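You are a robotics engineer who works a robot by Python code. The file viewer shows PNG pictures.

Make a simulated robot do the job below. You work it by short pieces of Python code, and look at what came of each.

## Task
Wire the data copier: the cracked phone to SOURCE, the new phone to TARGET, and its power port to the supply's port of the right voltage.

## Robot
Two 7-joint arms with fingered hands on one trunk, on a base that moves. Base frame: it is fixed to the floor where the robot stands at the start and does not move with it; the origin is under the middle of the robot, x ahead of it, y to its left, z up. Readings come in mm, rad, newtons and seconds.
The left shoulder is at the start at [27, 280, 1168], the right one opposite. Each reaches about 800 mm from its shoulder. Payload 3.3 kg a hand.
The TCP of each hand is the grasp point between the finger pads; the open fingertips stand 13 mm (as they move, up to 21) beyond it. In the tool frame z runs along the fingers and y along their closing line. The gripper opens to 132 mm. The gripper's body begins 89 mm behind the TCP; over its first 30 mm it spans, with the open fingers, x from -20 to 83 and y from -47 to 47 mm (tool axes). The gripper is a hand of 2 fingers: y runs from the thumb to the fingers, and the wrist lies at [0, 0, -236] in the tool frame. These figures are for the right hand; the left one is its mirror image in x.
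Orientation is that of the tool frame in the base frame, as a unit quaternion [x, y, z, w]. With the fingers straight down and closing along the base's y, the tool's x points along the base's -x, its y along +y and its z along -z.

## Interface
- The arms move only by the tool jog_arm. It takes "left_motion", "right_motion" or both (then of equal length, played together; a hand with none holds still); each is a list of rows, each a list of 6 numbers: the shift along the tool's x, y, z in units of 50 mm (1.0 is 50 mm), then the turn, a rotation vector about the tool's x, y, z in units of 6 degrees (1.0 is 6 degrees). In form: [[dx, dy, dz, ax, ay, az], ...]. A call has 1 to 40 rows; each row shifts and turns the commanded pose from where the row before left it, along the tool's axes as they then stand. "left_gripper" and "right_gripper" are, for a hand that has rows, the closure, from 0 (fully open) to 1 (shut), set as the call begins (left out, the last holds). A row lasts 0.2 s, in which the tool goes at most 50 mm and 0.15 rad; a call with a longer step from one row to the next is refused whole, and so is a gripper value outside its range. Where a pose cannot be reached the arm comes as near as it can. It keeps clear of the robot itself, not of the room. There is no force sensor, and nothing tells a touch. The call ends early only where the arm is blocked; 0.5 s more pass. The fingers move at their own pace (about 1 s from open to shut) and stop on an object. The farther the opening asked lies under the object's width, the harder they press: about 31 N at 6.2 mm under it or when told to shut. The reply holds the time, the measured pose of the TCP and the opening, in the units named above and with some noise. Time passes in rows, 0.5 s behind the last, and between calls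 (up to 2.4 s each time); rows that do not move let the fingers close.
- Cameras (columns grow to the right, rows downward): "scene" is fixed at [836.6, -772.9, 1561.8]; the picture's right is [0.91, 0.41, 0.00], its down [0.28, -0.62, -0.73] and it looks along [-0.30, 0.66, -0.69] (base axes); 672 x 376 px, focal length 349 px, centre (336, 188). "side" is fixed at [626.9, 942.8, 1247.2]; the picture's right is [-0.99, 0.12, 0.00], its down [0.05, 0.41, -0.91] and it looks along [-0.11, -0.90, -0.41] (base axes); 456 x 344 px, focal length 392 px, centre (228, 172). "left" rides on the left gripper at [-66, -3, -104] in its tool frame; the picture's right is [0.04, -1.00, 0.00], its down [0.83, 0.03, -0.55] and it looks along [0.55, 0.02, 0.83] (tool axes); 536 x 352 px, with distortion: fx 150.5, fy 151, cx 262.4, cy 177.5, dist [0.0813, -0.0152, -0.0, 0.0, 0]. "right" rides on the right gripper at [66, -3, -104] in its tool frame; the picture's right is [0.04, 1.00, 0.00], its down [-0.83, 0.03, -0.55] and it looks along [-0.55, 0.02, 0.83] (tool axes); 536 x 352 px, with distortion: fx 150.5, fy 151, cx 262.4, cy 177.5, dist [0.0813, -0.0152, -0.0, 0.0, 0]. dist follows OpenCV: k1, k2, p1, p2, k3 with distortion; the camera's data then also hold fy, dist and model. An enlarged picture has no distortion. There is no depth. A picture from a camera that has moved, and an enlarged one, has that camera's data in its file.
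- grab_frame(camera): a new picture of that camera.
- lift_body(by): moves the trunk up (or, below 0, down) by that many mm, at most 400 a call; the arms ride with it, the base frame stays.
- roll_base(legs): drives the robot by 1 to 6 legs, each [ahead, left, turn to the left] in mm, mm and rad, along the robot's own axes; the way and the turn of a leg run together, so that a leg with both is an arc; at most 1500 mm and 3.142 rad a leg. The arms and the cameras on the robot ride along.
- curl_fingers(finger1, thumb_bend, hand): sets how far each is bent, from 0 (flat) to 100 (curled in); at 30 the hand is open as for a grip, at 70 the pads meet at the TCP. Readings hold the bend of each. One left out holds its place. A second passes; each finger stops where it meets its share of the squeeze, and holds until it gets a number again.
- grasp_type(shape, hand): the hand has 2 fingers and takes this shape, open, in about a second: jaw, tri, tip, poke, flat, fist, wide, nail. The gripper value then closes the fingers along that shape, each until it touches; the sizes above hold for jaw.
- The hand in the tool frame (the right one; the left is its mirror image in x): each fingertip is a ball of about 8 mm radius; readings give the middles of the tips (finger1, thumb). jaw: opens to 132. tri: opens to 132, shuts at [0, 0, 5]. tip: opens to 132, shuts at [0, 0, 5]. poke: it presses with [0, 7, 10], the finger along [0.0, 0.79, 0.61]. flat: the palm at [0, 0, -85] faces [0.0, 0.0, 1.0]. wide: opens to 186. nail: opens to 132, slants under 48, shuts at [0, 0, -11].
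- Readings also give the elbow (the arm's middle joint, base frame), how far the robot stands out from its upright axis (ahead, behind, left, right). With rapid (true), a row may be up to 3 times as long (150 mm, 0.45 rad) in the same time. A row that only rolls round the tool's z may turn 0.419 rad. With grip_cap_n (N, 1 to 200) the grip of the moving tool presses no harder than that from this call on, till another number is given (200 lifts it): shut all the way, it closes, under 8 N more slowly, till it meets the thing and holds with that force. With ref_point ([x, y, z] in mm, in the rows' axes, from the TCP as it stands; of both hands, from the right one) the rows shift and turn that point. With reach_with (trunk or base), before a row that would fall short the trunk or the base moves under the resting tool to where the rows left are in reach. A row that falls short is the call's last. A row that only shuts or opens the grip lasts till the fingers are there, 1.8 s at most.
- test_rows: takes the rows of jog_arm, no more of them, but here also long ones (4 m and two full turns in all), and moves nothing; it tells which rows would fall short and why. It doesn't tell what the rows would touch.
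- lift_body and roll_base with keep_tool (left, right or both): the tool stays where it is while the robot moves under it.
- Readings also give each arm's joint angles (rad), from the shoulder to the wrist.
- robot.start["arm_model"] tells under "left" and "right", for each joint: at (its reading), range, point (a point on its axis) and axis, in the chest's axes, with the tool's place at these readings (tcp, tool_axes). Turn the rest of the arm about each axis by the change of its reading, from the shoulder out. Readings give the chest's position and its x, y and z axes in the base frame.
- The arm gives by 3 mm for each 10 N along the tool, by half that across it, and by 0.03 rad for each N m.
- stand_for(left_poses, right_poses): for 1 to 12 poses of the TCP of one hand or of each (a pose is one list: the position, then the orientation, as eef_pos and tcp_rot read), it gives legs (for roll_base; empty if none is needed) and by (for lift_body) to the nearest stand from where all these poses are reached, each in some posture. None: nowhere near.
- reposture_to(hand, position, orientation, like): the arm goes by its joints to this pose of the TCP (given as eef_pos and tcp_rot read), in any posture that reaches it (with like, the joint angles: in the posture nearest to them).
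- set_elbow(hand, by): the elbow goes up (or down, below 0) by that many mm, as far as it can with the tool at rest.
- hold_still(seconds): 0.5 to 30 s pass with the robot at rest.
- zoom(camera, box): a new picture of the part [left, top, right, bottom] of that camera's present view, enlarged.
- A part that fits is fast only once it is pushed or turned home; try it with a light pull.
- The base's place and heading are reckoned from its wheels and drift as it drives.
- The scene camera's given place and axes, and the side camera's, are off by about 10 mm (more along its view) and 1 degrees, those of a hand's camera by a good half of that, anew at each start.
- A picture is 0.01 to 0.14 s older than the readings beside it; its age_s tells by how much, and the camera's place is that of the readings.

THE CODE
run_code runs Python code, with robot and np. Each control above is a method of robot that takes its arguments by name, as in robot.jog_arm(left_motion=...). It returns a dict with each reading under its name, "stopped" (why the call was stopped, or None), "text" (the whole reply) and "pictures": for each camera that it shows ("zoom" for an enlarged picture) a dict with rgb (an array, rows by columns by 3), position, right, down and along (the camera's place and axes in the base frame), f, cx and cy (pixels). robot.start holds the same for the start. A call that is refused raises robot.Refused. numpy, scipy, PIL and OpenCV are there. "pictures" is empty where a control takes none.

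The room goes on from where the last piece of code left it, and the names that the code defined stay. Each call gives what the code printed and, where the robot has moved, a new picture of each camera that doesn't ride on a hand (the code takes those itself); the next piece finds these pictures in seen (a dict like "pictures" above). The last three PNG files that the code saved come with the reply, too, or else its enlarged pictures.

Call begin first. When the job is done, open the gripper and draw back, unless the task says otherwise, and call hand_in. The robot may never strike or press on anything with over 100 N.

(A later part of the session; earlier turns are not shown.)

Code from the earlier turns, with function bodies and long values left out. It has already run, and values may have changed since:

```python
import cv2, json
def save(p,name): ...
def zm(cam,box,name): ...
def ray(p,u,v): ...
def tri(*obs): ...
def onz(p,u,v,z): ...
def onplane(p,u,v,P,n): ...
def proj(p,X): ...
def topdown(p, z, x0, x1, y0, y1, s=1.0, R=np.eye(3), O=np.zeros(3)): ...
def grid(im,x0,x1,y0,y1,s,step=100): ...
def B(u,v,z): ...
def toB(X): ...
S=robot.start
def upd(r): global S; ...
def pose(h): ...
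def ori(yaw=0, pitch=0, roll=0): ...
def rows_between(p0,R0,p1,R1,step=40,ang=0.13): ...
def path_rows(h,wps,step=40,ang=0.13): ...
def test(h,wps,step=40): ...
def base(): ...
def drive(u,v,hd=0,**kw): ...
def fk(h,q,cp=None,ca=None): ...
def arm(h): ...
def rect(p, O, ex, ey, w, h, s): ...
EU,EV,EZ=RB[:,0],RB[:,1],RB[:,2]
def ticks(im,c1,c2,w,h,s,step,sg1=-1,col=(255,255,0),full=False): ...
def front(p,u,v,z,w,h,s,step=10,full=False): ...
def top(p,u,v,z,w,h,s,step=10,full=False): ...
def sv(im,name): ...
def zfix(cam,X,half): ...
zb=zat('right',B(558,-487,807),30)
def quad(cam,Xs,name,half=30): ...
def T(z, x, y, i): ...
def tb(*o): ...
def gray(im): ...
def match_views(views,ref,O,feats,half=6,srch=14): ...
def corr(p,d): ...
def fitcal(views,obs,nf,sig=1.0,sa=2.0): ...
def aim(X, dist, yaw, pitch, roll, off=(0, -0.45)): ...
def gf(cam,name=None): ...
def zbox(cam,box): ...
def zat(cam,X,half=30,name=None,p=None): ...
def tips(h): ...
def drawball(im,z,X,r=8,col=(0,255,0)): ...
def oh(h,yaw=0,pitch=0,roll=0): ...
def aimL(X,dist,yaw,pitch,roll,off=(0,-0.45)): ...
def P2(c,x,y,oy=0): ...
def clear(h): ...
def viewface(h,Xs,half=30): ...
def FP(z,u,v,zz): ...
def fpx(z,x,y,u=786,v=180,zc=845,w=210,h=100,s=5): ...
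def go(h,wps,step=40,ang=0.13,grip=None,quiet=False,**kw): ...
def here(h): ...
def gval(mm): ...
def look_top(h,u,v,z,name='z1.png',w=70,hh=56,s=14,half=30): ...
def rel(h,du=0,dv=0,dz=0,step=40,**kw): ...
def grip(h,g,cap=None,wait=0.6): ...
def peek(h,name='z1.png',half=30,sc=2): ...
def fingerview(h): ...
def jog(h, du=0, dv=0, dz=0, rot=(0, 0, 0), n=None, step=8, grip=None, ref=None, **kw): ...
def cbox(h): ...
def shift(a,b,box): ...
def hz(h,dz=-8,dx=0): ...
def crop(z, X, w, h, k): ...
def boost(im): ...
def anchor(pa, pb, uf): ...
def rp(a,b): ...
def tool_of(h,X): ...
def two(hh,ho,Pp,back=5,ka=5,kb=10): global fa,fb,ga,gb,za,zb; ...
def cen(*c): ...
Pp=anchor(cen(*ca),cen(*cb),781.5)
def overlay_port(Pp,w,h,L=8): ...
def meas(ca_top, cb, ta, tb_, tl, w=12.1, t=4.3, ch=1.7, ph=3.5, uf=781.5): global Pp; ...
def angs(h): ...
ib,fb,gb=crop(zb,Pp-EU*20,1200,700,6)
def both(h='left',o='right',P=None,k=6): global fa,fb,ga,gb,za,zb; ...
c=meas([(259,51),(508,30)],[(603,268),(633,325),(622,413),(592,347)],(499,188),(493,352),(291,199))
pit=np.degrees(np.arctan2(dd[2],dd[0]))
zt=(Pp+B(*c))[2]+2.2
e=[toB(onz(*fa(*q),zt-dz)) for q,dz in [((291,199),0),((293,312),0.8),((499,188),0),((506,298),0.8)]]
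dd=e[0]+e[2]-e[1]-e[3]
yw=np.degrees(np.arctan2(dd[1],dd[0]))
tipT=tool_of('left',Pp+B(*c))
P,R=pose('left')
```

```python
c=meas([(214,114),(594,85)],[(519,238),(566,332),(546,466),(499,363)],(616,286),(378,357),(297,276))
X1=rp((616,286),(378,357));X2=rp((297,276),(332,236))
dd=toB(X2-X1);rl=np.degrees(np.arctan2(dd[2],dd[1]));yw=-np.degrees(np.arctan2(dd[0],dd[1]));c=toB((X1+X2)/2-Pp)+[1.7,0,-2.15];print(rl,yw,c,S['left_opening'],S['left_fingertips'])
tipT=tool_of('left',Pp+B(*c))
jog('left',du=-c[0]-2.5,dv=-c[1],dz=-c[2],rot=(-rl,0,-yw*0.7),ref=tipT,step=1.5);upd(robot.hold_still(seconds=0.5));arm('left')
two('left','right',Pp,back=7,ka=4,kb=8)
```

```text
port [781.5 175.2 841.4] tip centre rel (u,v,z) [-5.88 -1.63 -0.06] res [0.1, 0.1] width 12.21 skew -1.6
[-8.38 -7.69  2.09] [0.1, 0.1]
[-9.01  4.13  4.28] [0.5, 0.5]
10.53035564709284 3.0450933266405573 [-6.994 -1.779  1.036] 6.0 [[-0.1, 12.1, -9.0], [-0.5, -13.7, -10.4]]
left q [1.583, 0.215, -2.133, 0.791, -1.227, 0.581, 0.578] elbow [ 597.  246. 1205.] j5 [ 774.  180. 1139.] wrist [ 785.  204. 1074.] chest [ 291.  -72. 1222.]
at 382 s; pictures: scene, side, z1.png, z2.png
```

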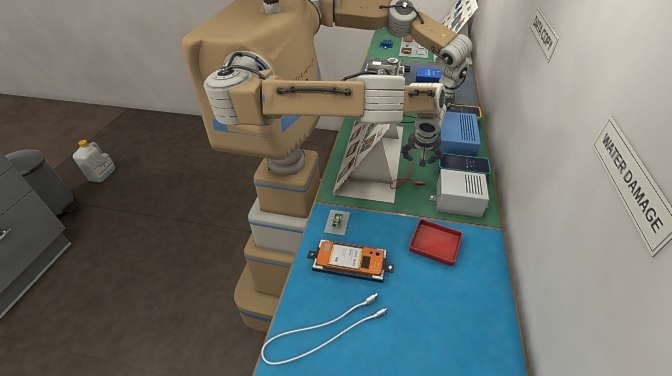

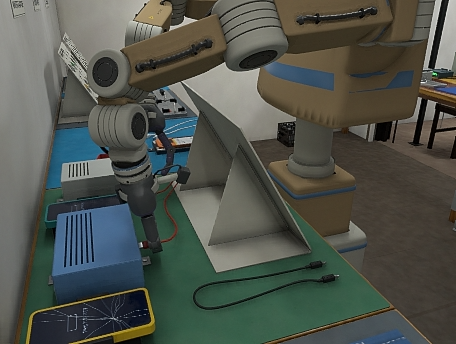

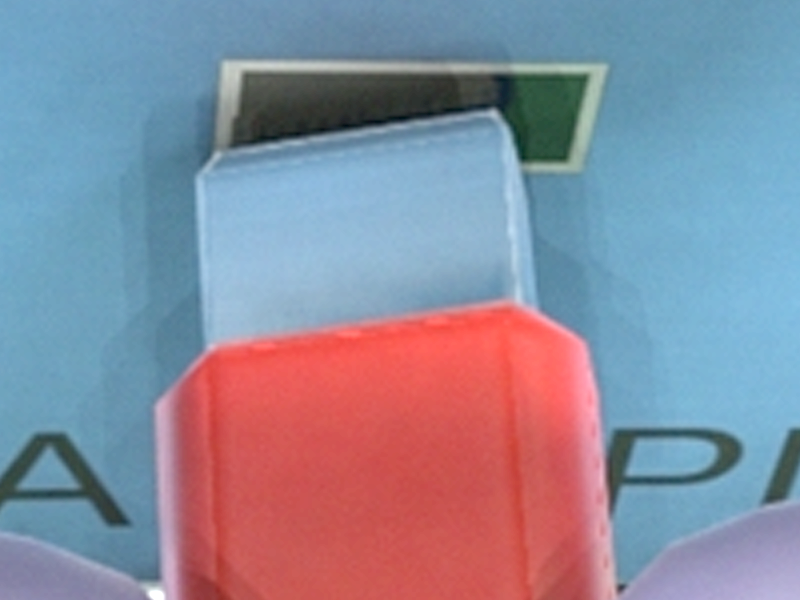

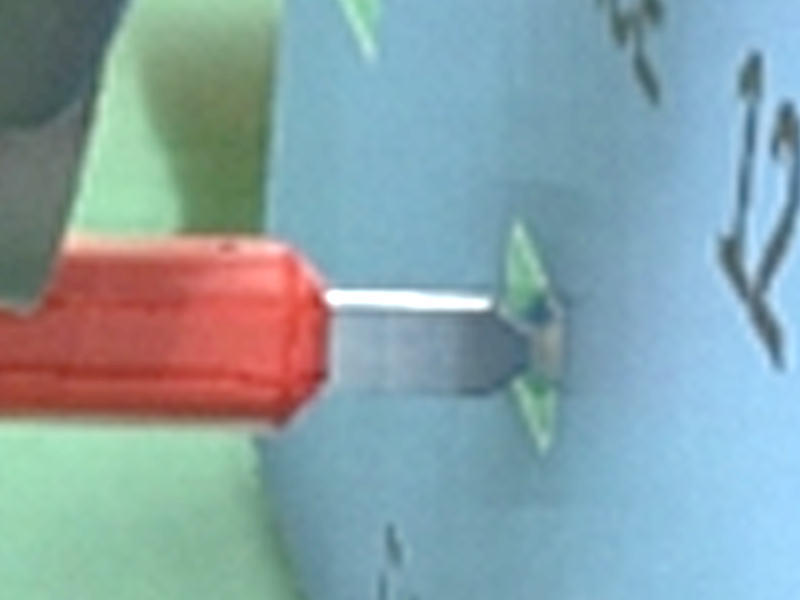

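```python
jog('left',du=-4,step=2)
jog('left',dv=-0.8,rot=(11,0,1.5),ref=tipT,step=1.5);upd(robot.hold_still(seconds=0.5));print(angs('left'),S['left_opening'],S['left_fingertips'])
two('left','right',Pp,back=9,ka=3.2,kb=7)
```

```text
[ 4.03 10.65 -0.53] 6.8 [[0.1, 11.1, -9.5], [-0.1, -14.8, -10.2]]
at 385 s; pictures: scene, side, z1.png, z2.png
```

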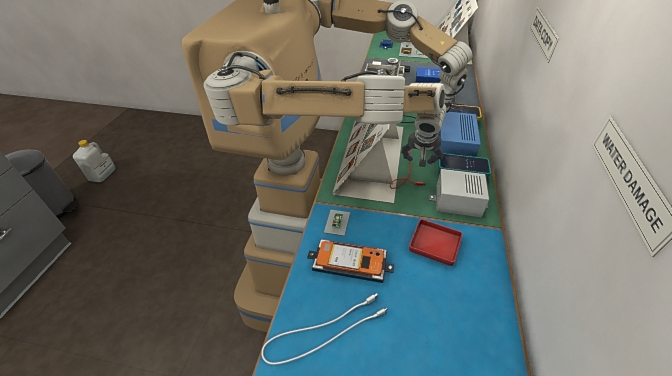

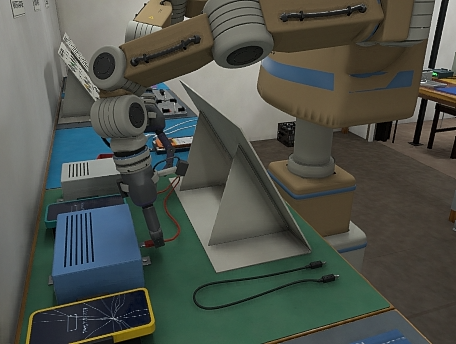

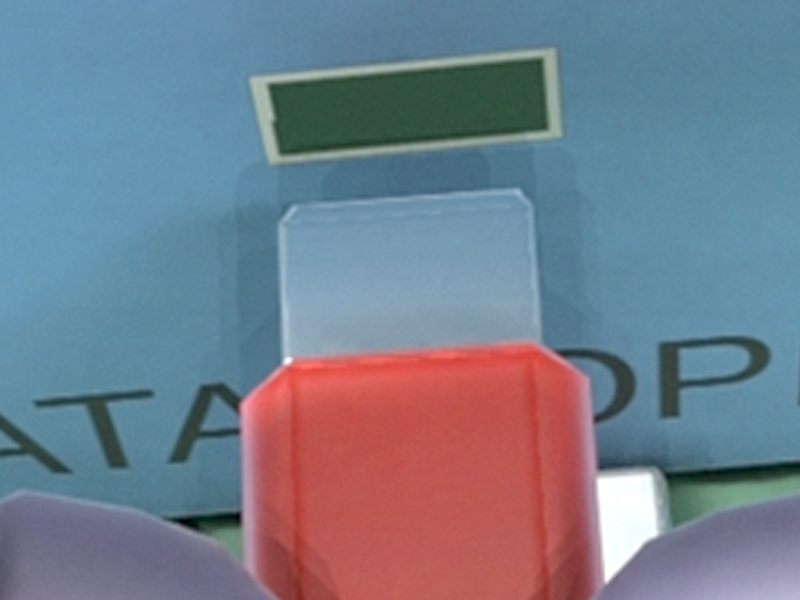

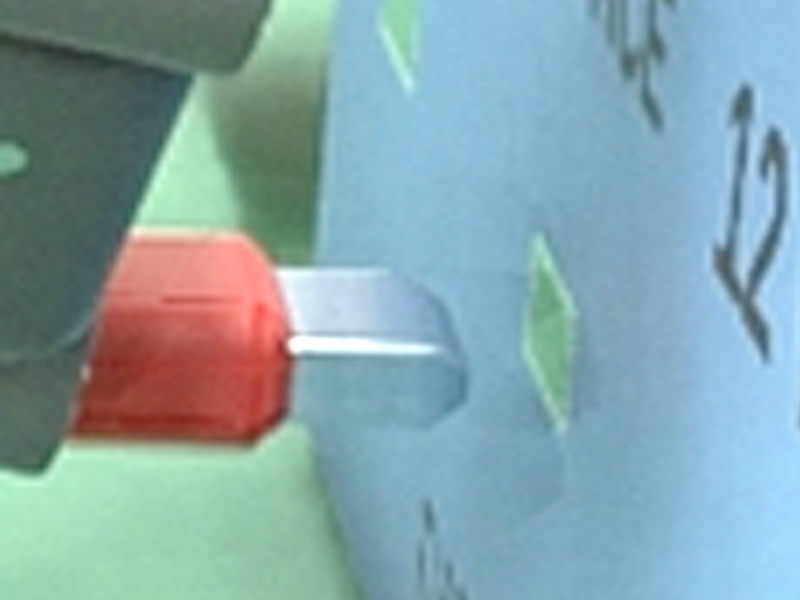

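```python
c=meas([(249,76),(556,47)],[(540,232),(580,314),(563,434),(524,345)],(533,206),(442,350),(279,224))
jog('left',du=-c[0]-1.5,dv=-c[1],dz=-c[2],step=1.5);upd(robot.hold_still(seconds=0.5))
two('left','right',Pp,back=7,ka=4,kb=8)
```

```text
port [781.5 174.1 843.9] tip centre rel (u,v,z) [-4.81  0.41 -1.48] res [0.0, 0.0] width 11.83 skew -0.28
at 386 s; pictures: scene, side, z1.png, z2.png
```

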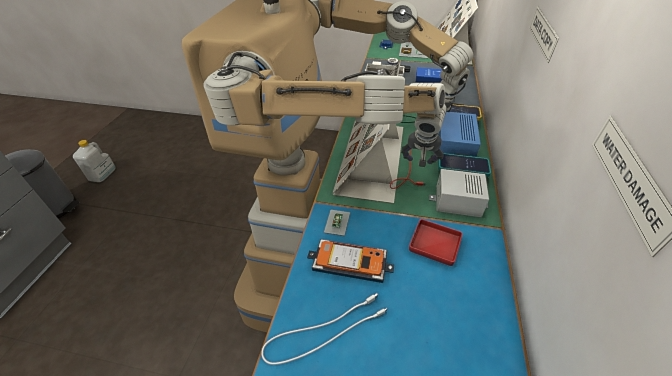

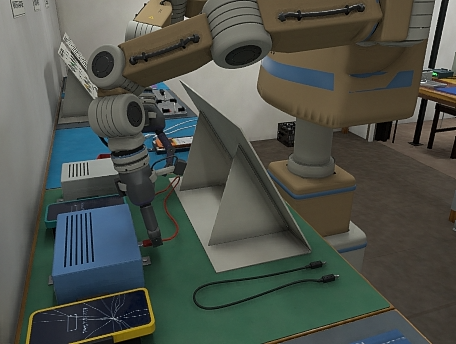

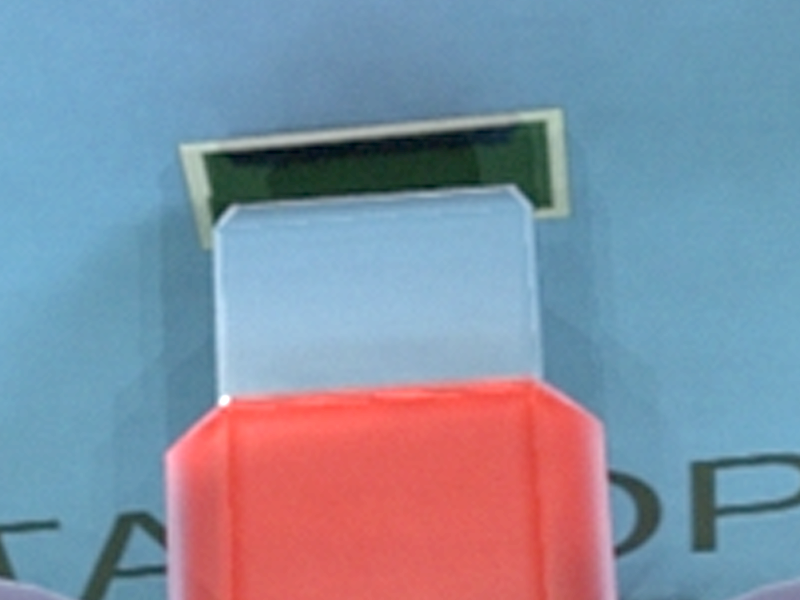

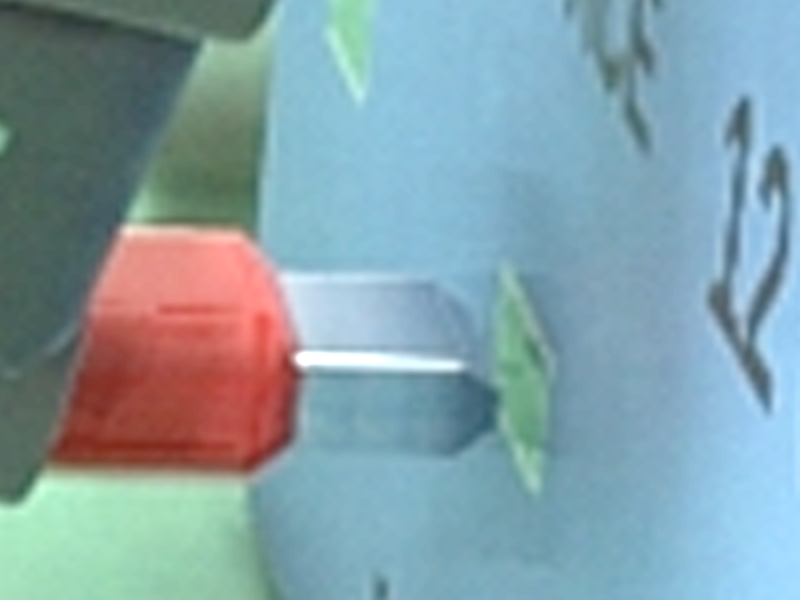

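```python
jog('left',du=9,dz=-0.3,step=1.25);upd(robot.hold_still(seconds=0.5))
both()
```

```text
[753.034 174.384 842.4  ] 6.7 [[-0.3, 12.1, -9.7], [0.1, -13.8, -11.4]] [ 4.03 10.65 -0.42]
at 389 s; pictures: scene, side, z1.png, z2.png
```

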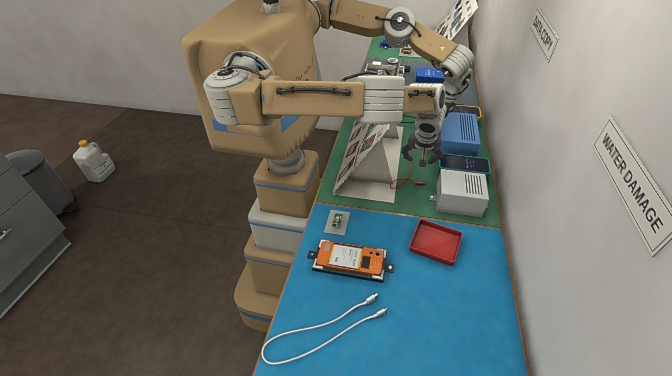

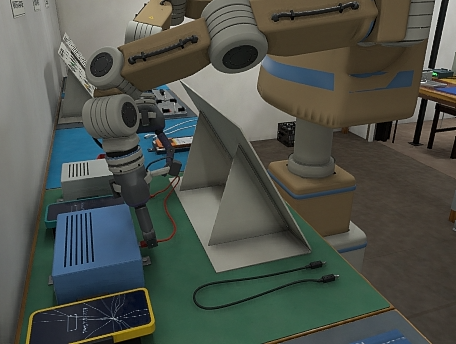

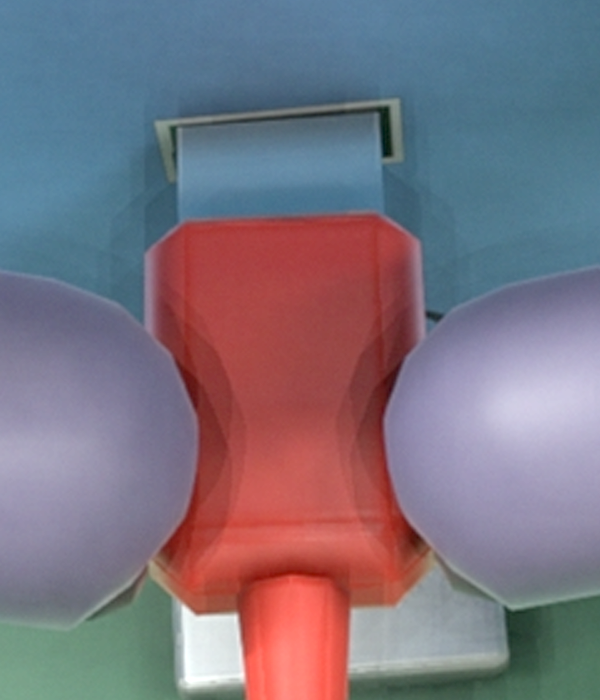

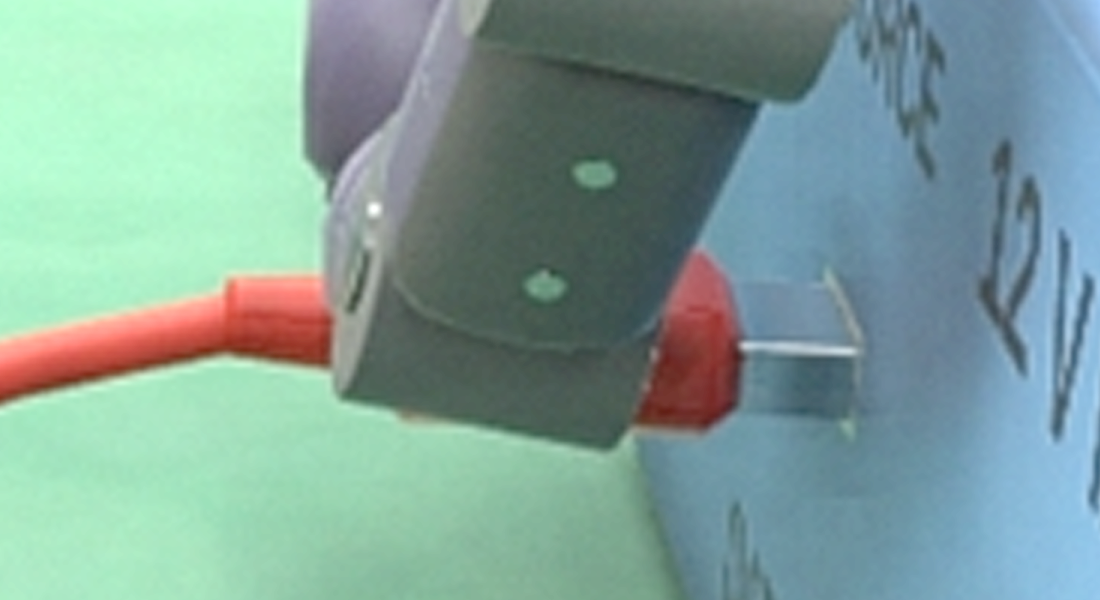

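```python
jog('left',du=-1,dz=-0.3,step=1)
grip('left',gval(17),wait=0.8)
both()
```

```text
left open 17.9 [[0.5, 16.6, -11.5], [0.0, -16.3, -11.5]]
[752.677 174.154 842.5  ] 17.9 [[0.5, 16.6, -11.5], [0.0, -16.3, -11.5]] [ 3.91 10.54 -0.42]
at 391 s; pictures: scene, side, z1.png, z2.png
```

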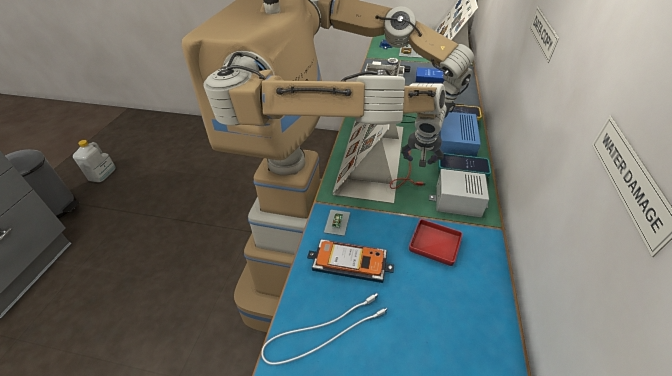

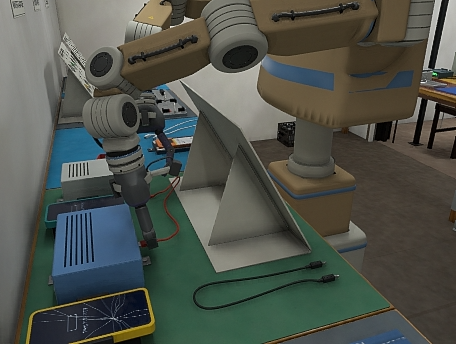

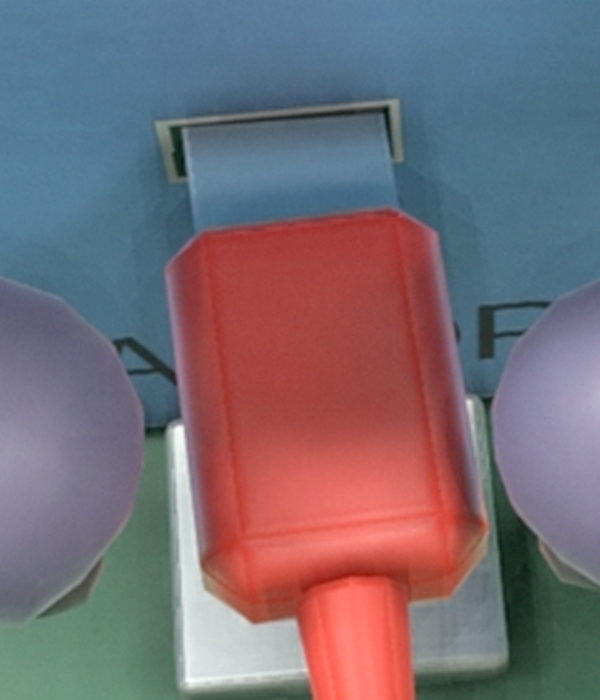

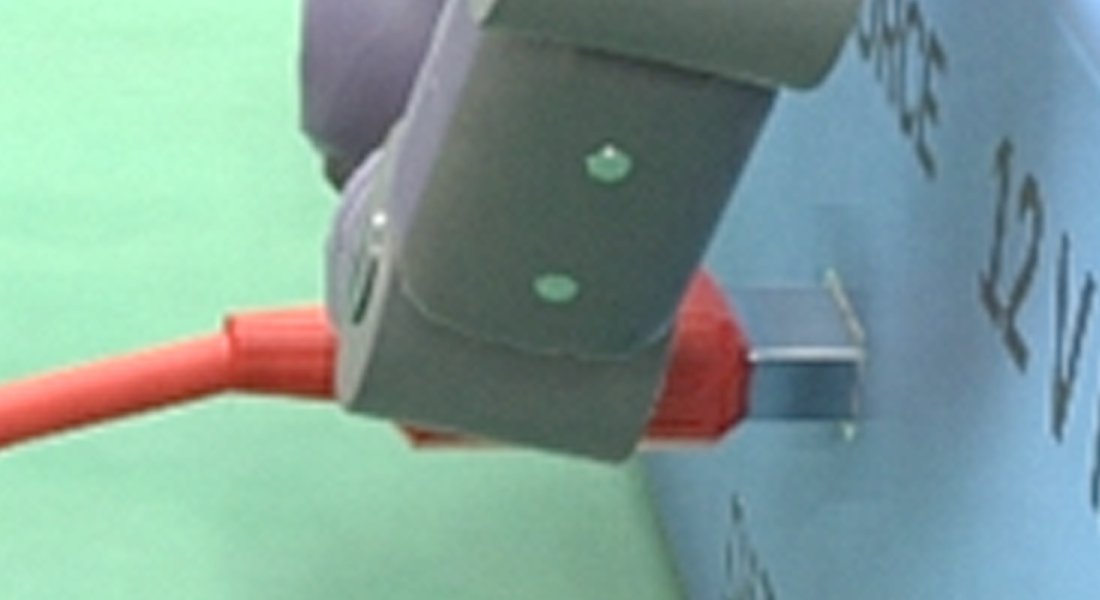

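```python
grip('left',gval(28),wait=0.3)
jog('left',dz=40,du=-4,step=8)
go('left',[(B(752,174,885),oh('left',0))],step=10)
upd(robot.grasp_type(shape='jaw',hand='left'));grip('left',gval(30),wait=1.2)
go('left',[(B(760,173.5,865),oh('left',0))],step=8);go('left',[(B(760,173.5,847),oh('left',0))],step=5);upd(robot.hold_still(seconds=0.5));arm('left');clear('left')
both()
```

```text
Traceback (most recent call last):
  File "code85", line 1, in <module>
    grip('left',gval(28),wait=0.3)
    ~~~~^^^^^^^^^^^^^^^^^^^^^^^^^^
  File "code34", line 7, in grip
    if wait:upd(robot.hold_still(seconds=wait))
                ~~~~~~~~~~~~~~~~^^^^^^^^^^^^^^
Refused: 0.3 is not a number from 0.5 to 30
at 392 s; pictures: scene, side
```

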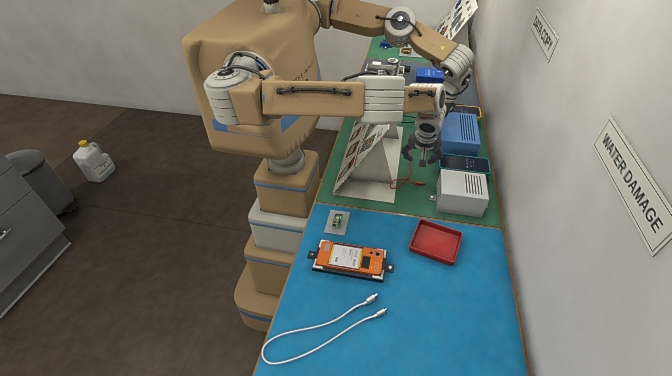

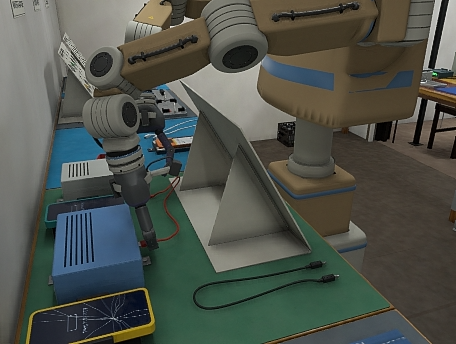

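```python
jog('left',dz=40,du=-4,step=8)
go('left',[(B(752,174,885),oh('left',0))],step=10)
upd(robot.grasp_type(shape='jaw',hand='left'));grip('left',gval(30),wait=1.2)
go('left',[(B(760,173.5,865),oh('left',0))],step=8);go('left',[(B(760,173.5,847),oh('left',0))],step=5);upd(robot.hold_still(seconds=0.5));arm('left');clear('left')
both()
```

```text
left at B [752.  175.3 884.6] err [ 0.   1.3 -0.4] ang [-0.2  0.  -0.1] open 26.5
left open 27.7 [[-0.2, 22.3, 4.3], [0.0, -23.2, 4.9]]
left at B [760.3 172.5 864.9] err [ 0.3 -1.  -0.1] ang [-0.2  0.  -0.1] open 27.7
left at B [760.1 175.4 847.1] err [0.1 1.9 0.1] ang [ 0.3 -0.   0.4] open 27.7
left q [1.662, 0.316, -2.072, 1.175, -1.148, 0.232, 0.902] elbow [ 592.  274. 1227.] j5 [ 741.  162. 1155.] wrist [ 754.  172. 1087.] chest [ 290.  -73. 1221.]
 card clearance upper,fore,j5,wrist,hand [163, 132, 137, 130, 107] cam 36
[761.195 173.321 847.4  ] 27.7 [[-0.2, 22.3, 4.3], [0.0, -23.2, 4.9]] [ 0.34 -0.04  0.44]
at 404 s; pictures: scene, side, z1.png, z2.png
```

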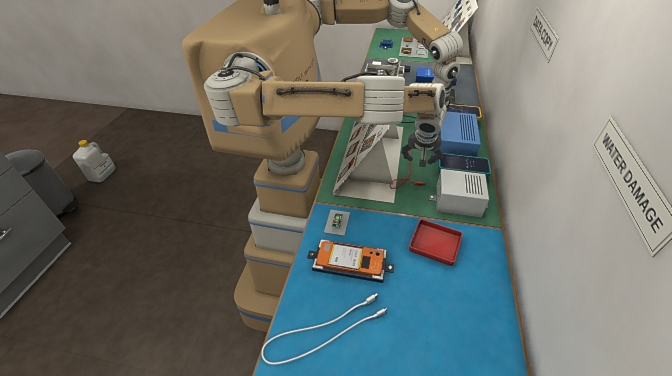

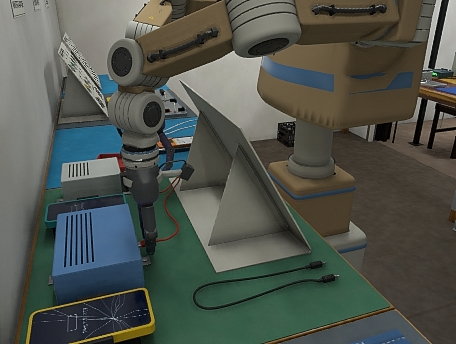

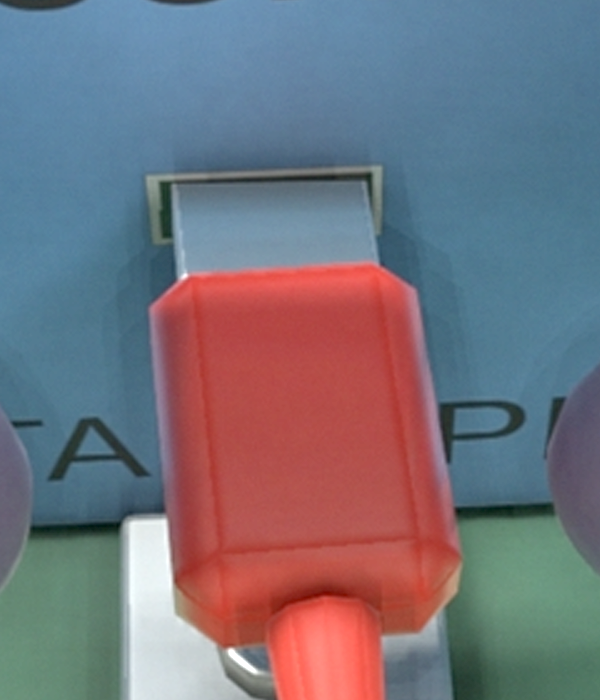

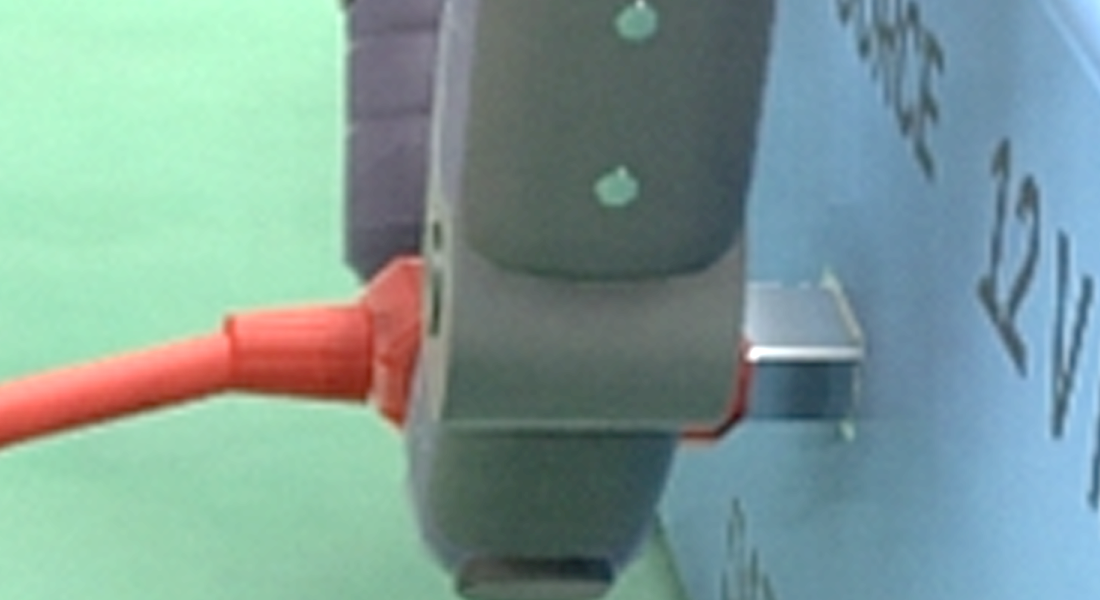

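```python
Pp=np.mean([onplane(*fa(*c),B(781.5,0,0),EU) for c in [(145,175),(383,165)]],0)-EZ*3.5
m=np.mean(tips('left'),0);print(toB(Pp),toB(m-Pp))
e=toB(m-Pp)
jog('left',dv=-e[1],dz=-e[2]-0.5)
grip('left',1,cap=28)
jog('left',du=4,step=1);upd(robot.hold_still(seconds=0.5))
both()
```

```text
[781.5   175.874 840.035] [-20.405  -2.077   2.768]
left open 12.4 [[0.1, 14.4, 5.3], [0.4, -11.0, 3.5]]
[762.097 175.58  843.   ] 12.4 [[0.1, 14.4, 5.3], [0.4, -11.0, 3.5]] [0.39 0.42 0.33]
at 408 s; pictures: scene, side, z1.png, z2.png
```

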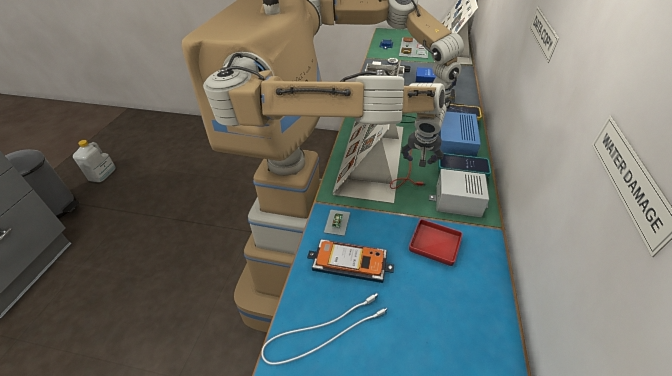

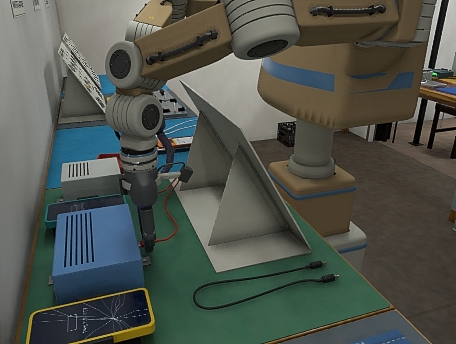

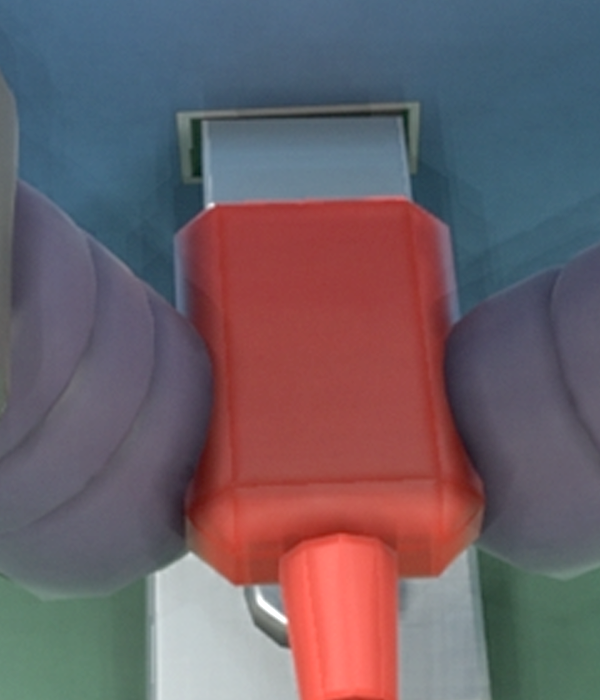

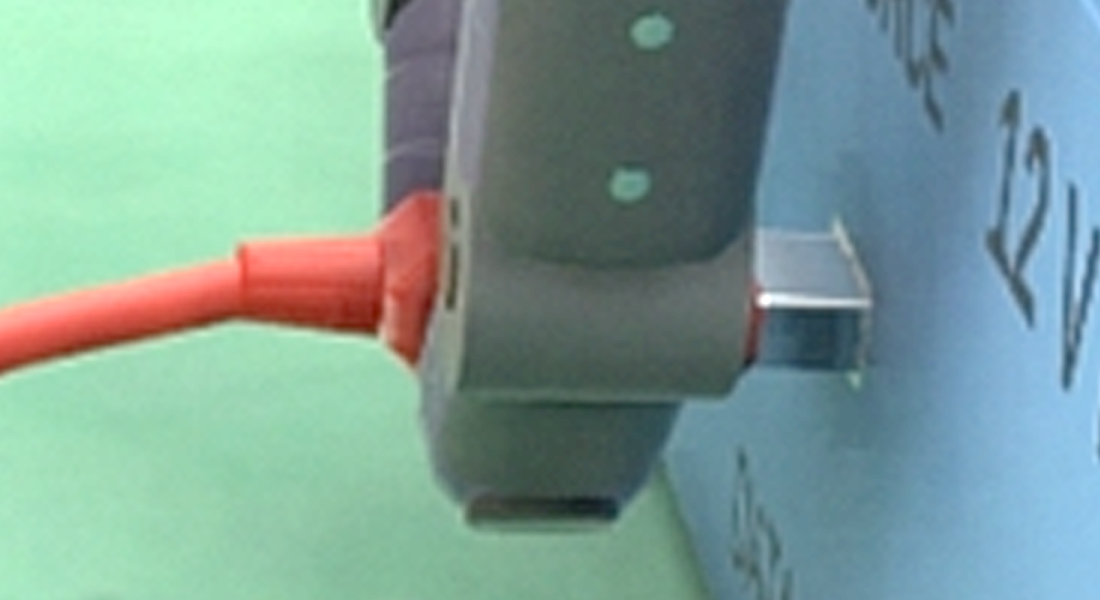

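```python
jog('left',du=3,step=0.75);upd(robot.hold_still(seconds=0.8))
both()
```

```text
[762.756 176.256 844.4  ] 12.4 [[0.1, 14.4, 5.3], [0.4, -11.0, 3.5]] [0.39 0.42 0.33]
at 410 s; pictures: scene, side, z1.png, z2.png
```

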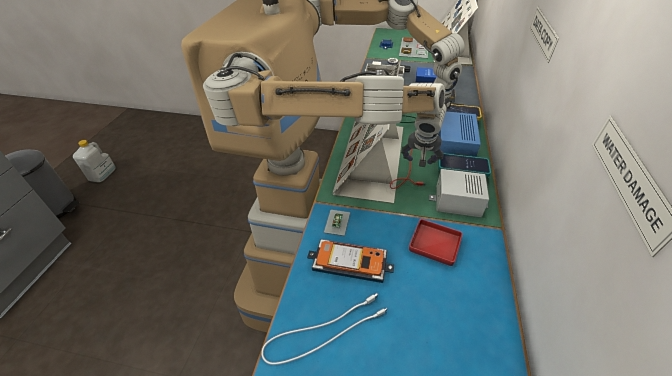

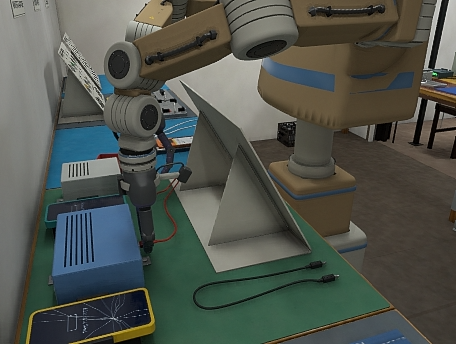

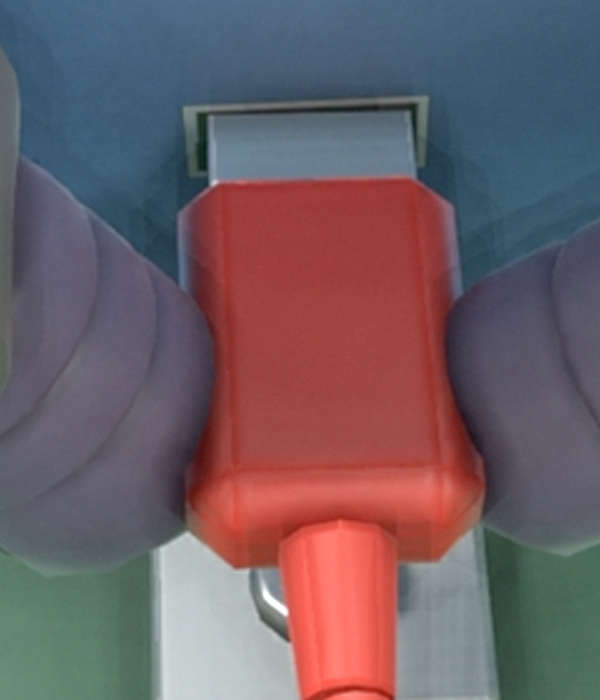

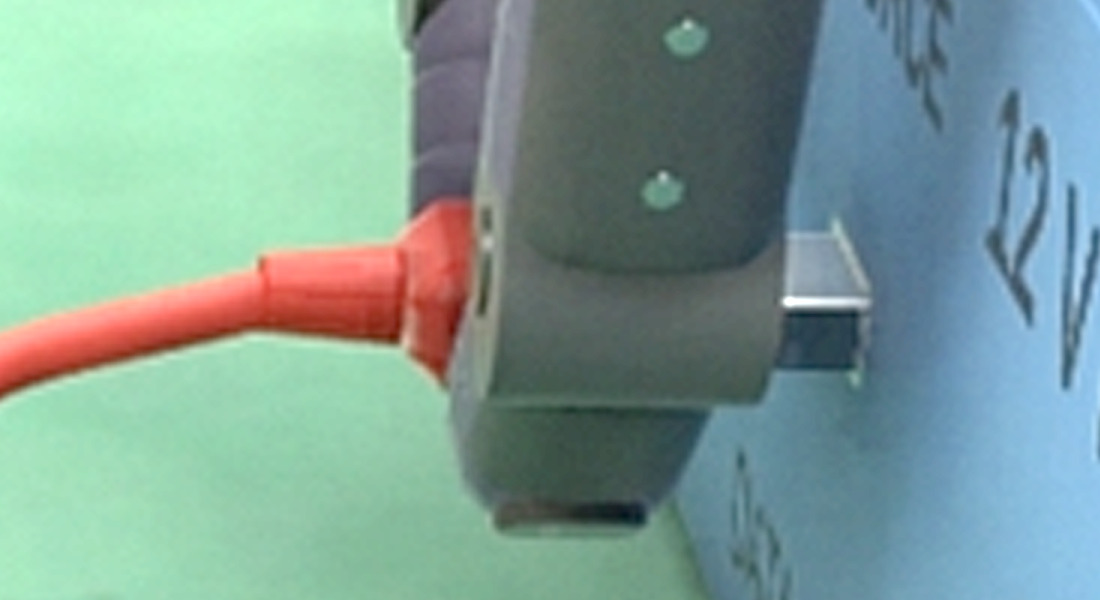

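```python
def bref(o='right',P=None):
    return zat(o,(Pp if P is None else P)-EU*14,29.5)
def track(z0,z1,X,hw=9,hh=9):
    u,v=proj(z0,X).astype(int);return shift(z0,z1,(u-hw,v-hh,u+hw,v+hh))
zb0=zb;q=fb(330,295);bxx=(int(q[1])-16,int(q[2])-11,int(q[1])+16,int(q[2])+11)
q=fb(1020,250);bxf=(int(q[1])-12,int(q[2])-16,int(q[1])+12,int(q[2])+16)
for i in range(3):
    jog('left',du=1.5,step=0.75);upd(robot.hold_still(seconds=0.8))
    z=bref();a=shift(zb0,z,bxx);b=shift(zb0,z,bxf);print(here('left'),'plug',round(-(a[0]-b[0])/3.6,2),a,b)
both()
```

```text
[763.797 176.336 843.4  ] plug 0.5 (-1.69, -2.0, 0.98) (0.12, 0.51, 0.92)
[766.585 176.444 844.   ] plug 2.89 (-10.38, 1.93, 0.98) (0.01, 0.03, 0.98)
[768.217 177.828 843.2  ] plug 3.45 (-12.44, -0.19, 0.98) (-0.01, -0.05, 0.95)
[768.217 177.828 843.2  ] 12.1 [[-0.5, 13.0, 3.9], [0.4, -11.0, 3.5]] [0.39 0.42 0.22]
at 415 s; pictures: scene, side, z1.png, z2.png
```

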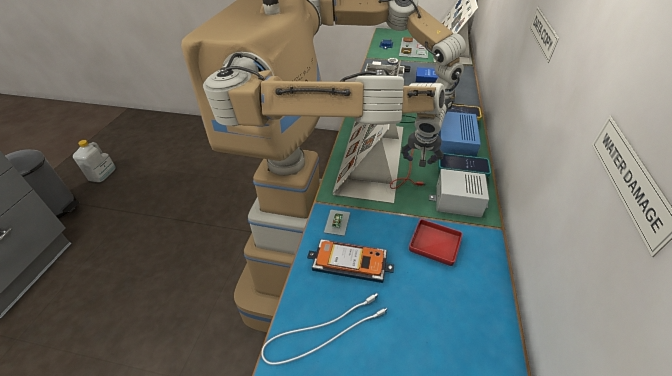

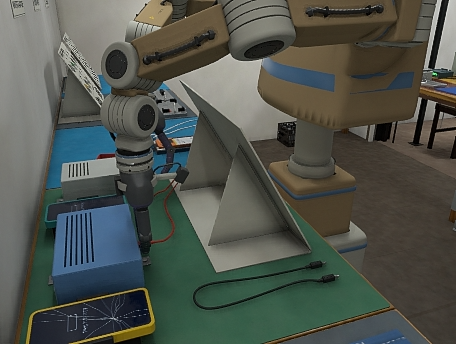

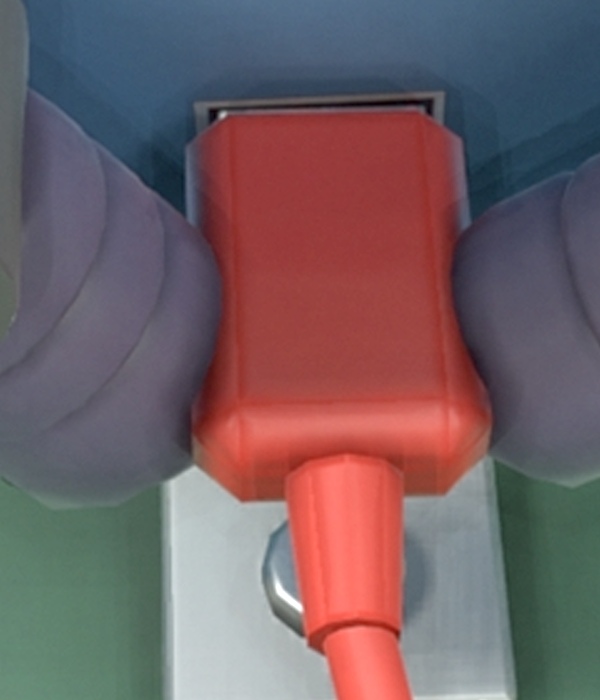

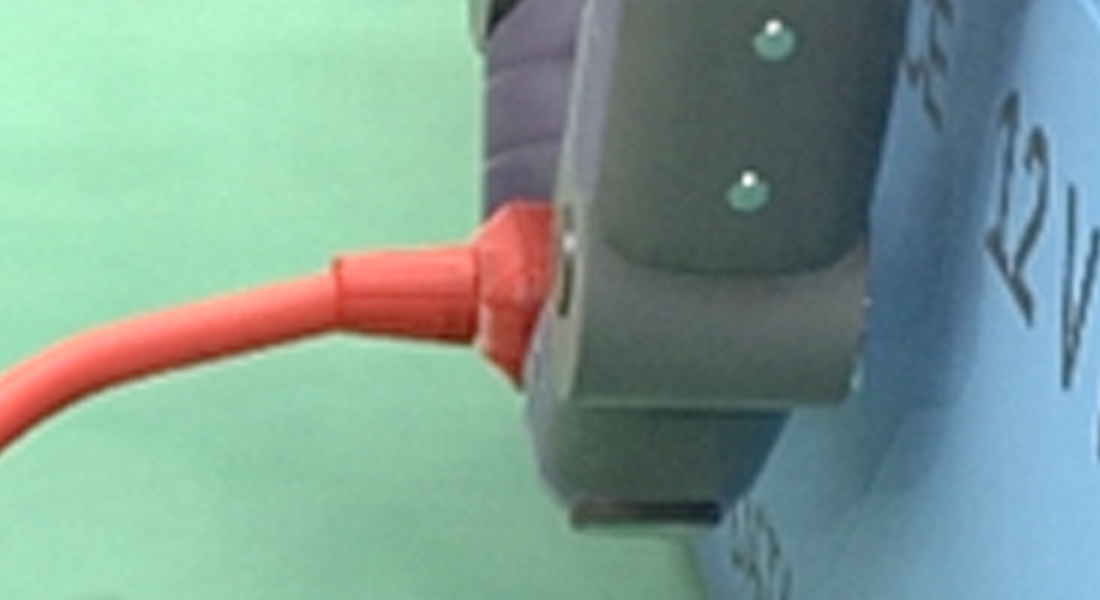

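```python
for i in range(2):
    jog('left',du=1.3,step=0.7);upd(robot.hold_still(seconds=0.8))
    z=bref();a=shift(zb0,z,bxx);b=shift(zb0,z,bxf);print(here('left'),'plug',round(-(a[0]-b[0])/3.6,2),a,b)
both()
```

```text
[768.434 177.884 842.9  ] plug 3.47 (-12.34, -1.22, 0.97) (0.15, 0.47, 0.89)
[767.706 175.484 842.5  ] plug 3.47 (-14.22, -1.99, 0.98) (-1.73, -0.64, 0.86)
[767.706 175.484 842.5  ] 12.2 [[-0.5, 13.0, 3.9], [0.4, -11.0, 3.5]] [0.43 0.76 0.22]
at 417 s; pictures: scene, side, z1.png, z2.png
```

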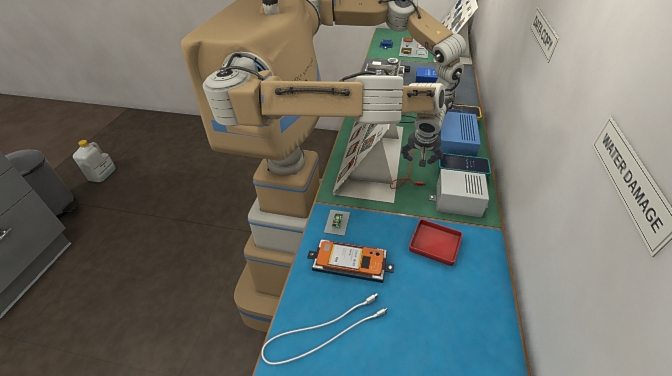

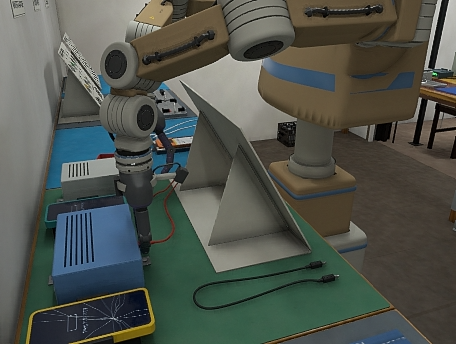

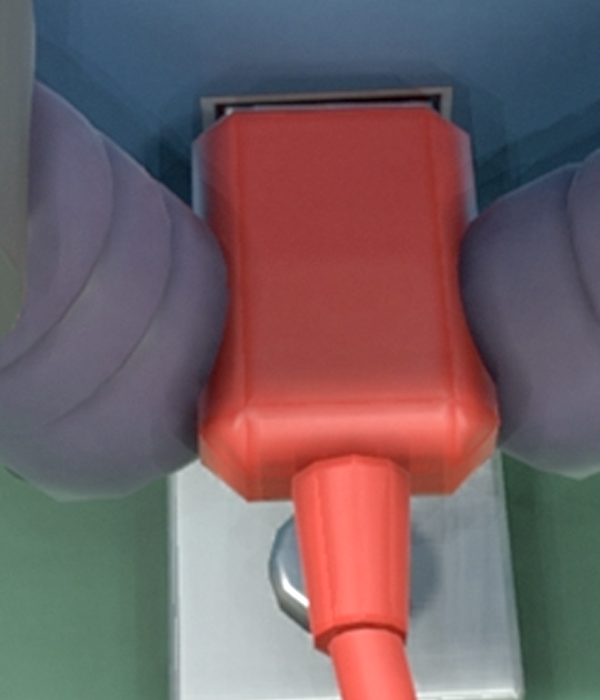

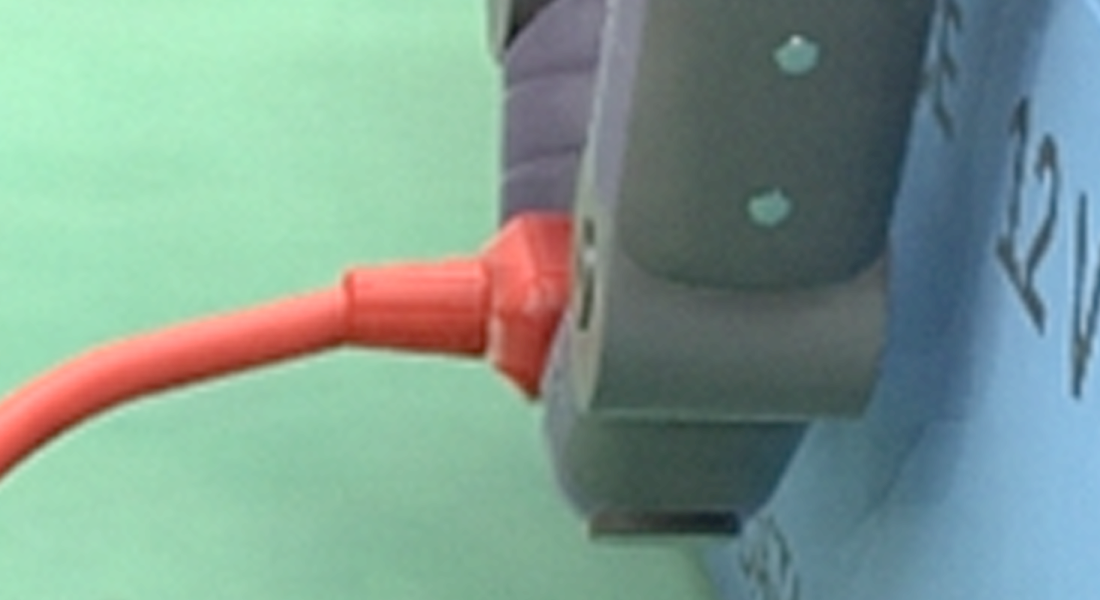

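```python
jog('left',du=-5.5,step=1.5)
grip('left',gval(30),wait=0.6)
jog('left',dz=45,du=-6,step=8);upd(robot.hold_still(seconds=0.5))
both()
p=gf('right');sv(cv2.resize(p['rgb'][::-1,::-1],None,fx=2,fy=2,interpolation=cv2.INTER_CUBIC),'r.png')
```

```text
left open 31.8 [[-0.3, 23.5, 5.8], [0.1, -24.6, 4.6]]
[763.245 176.149 888.7  ] 31.8 [[-0.3, 23.5, 5.8], [0.1, -24.6, 4.6]] [0.35 0.08 0.33]
at 422 s; pictures: scene, side, z1.png, z2.png, r.png
```

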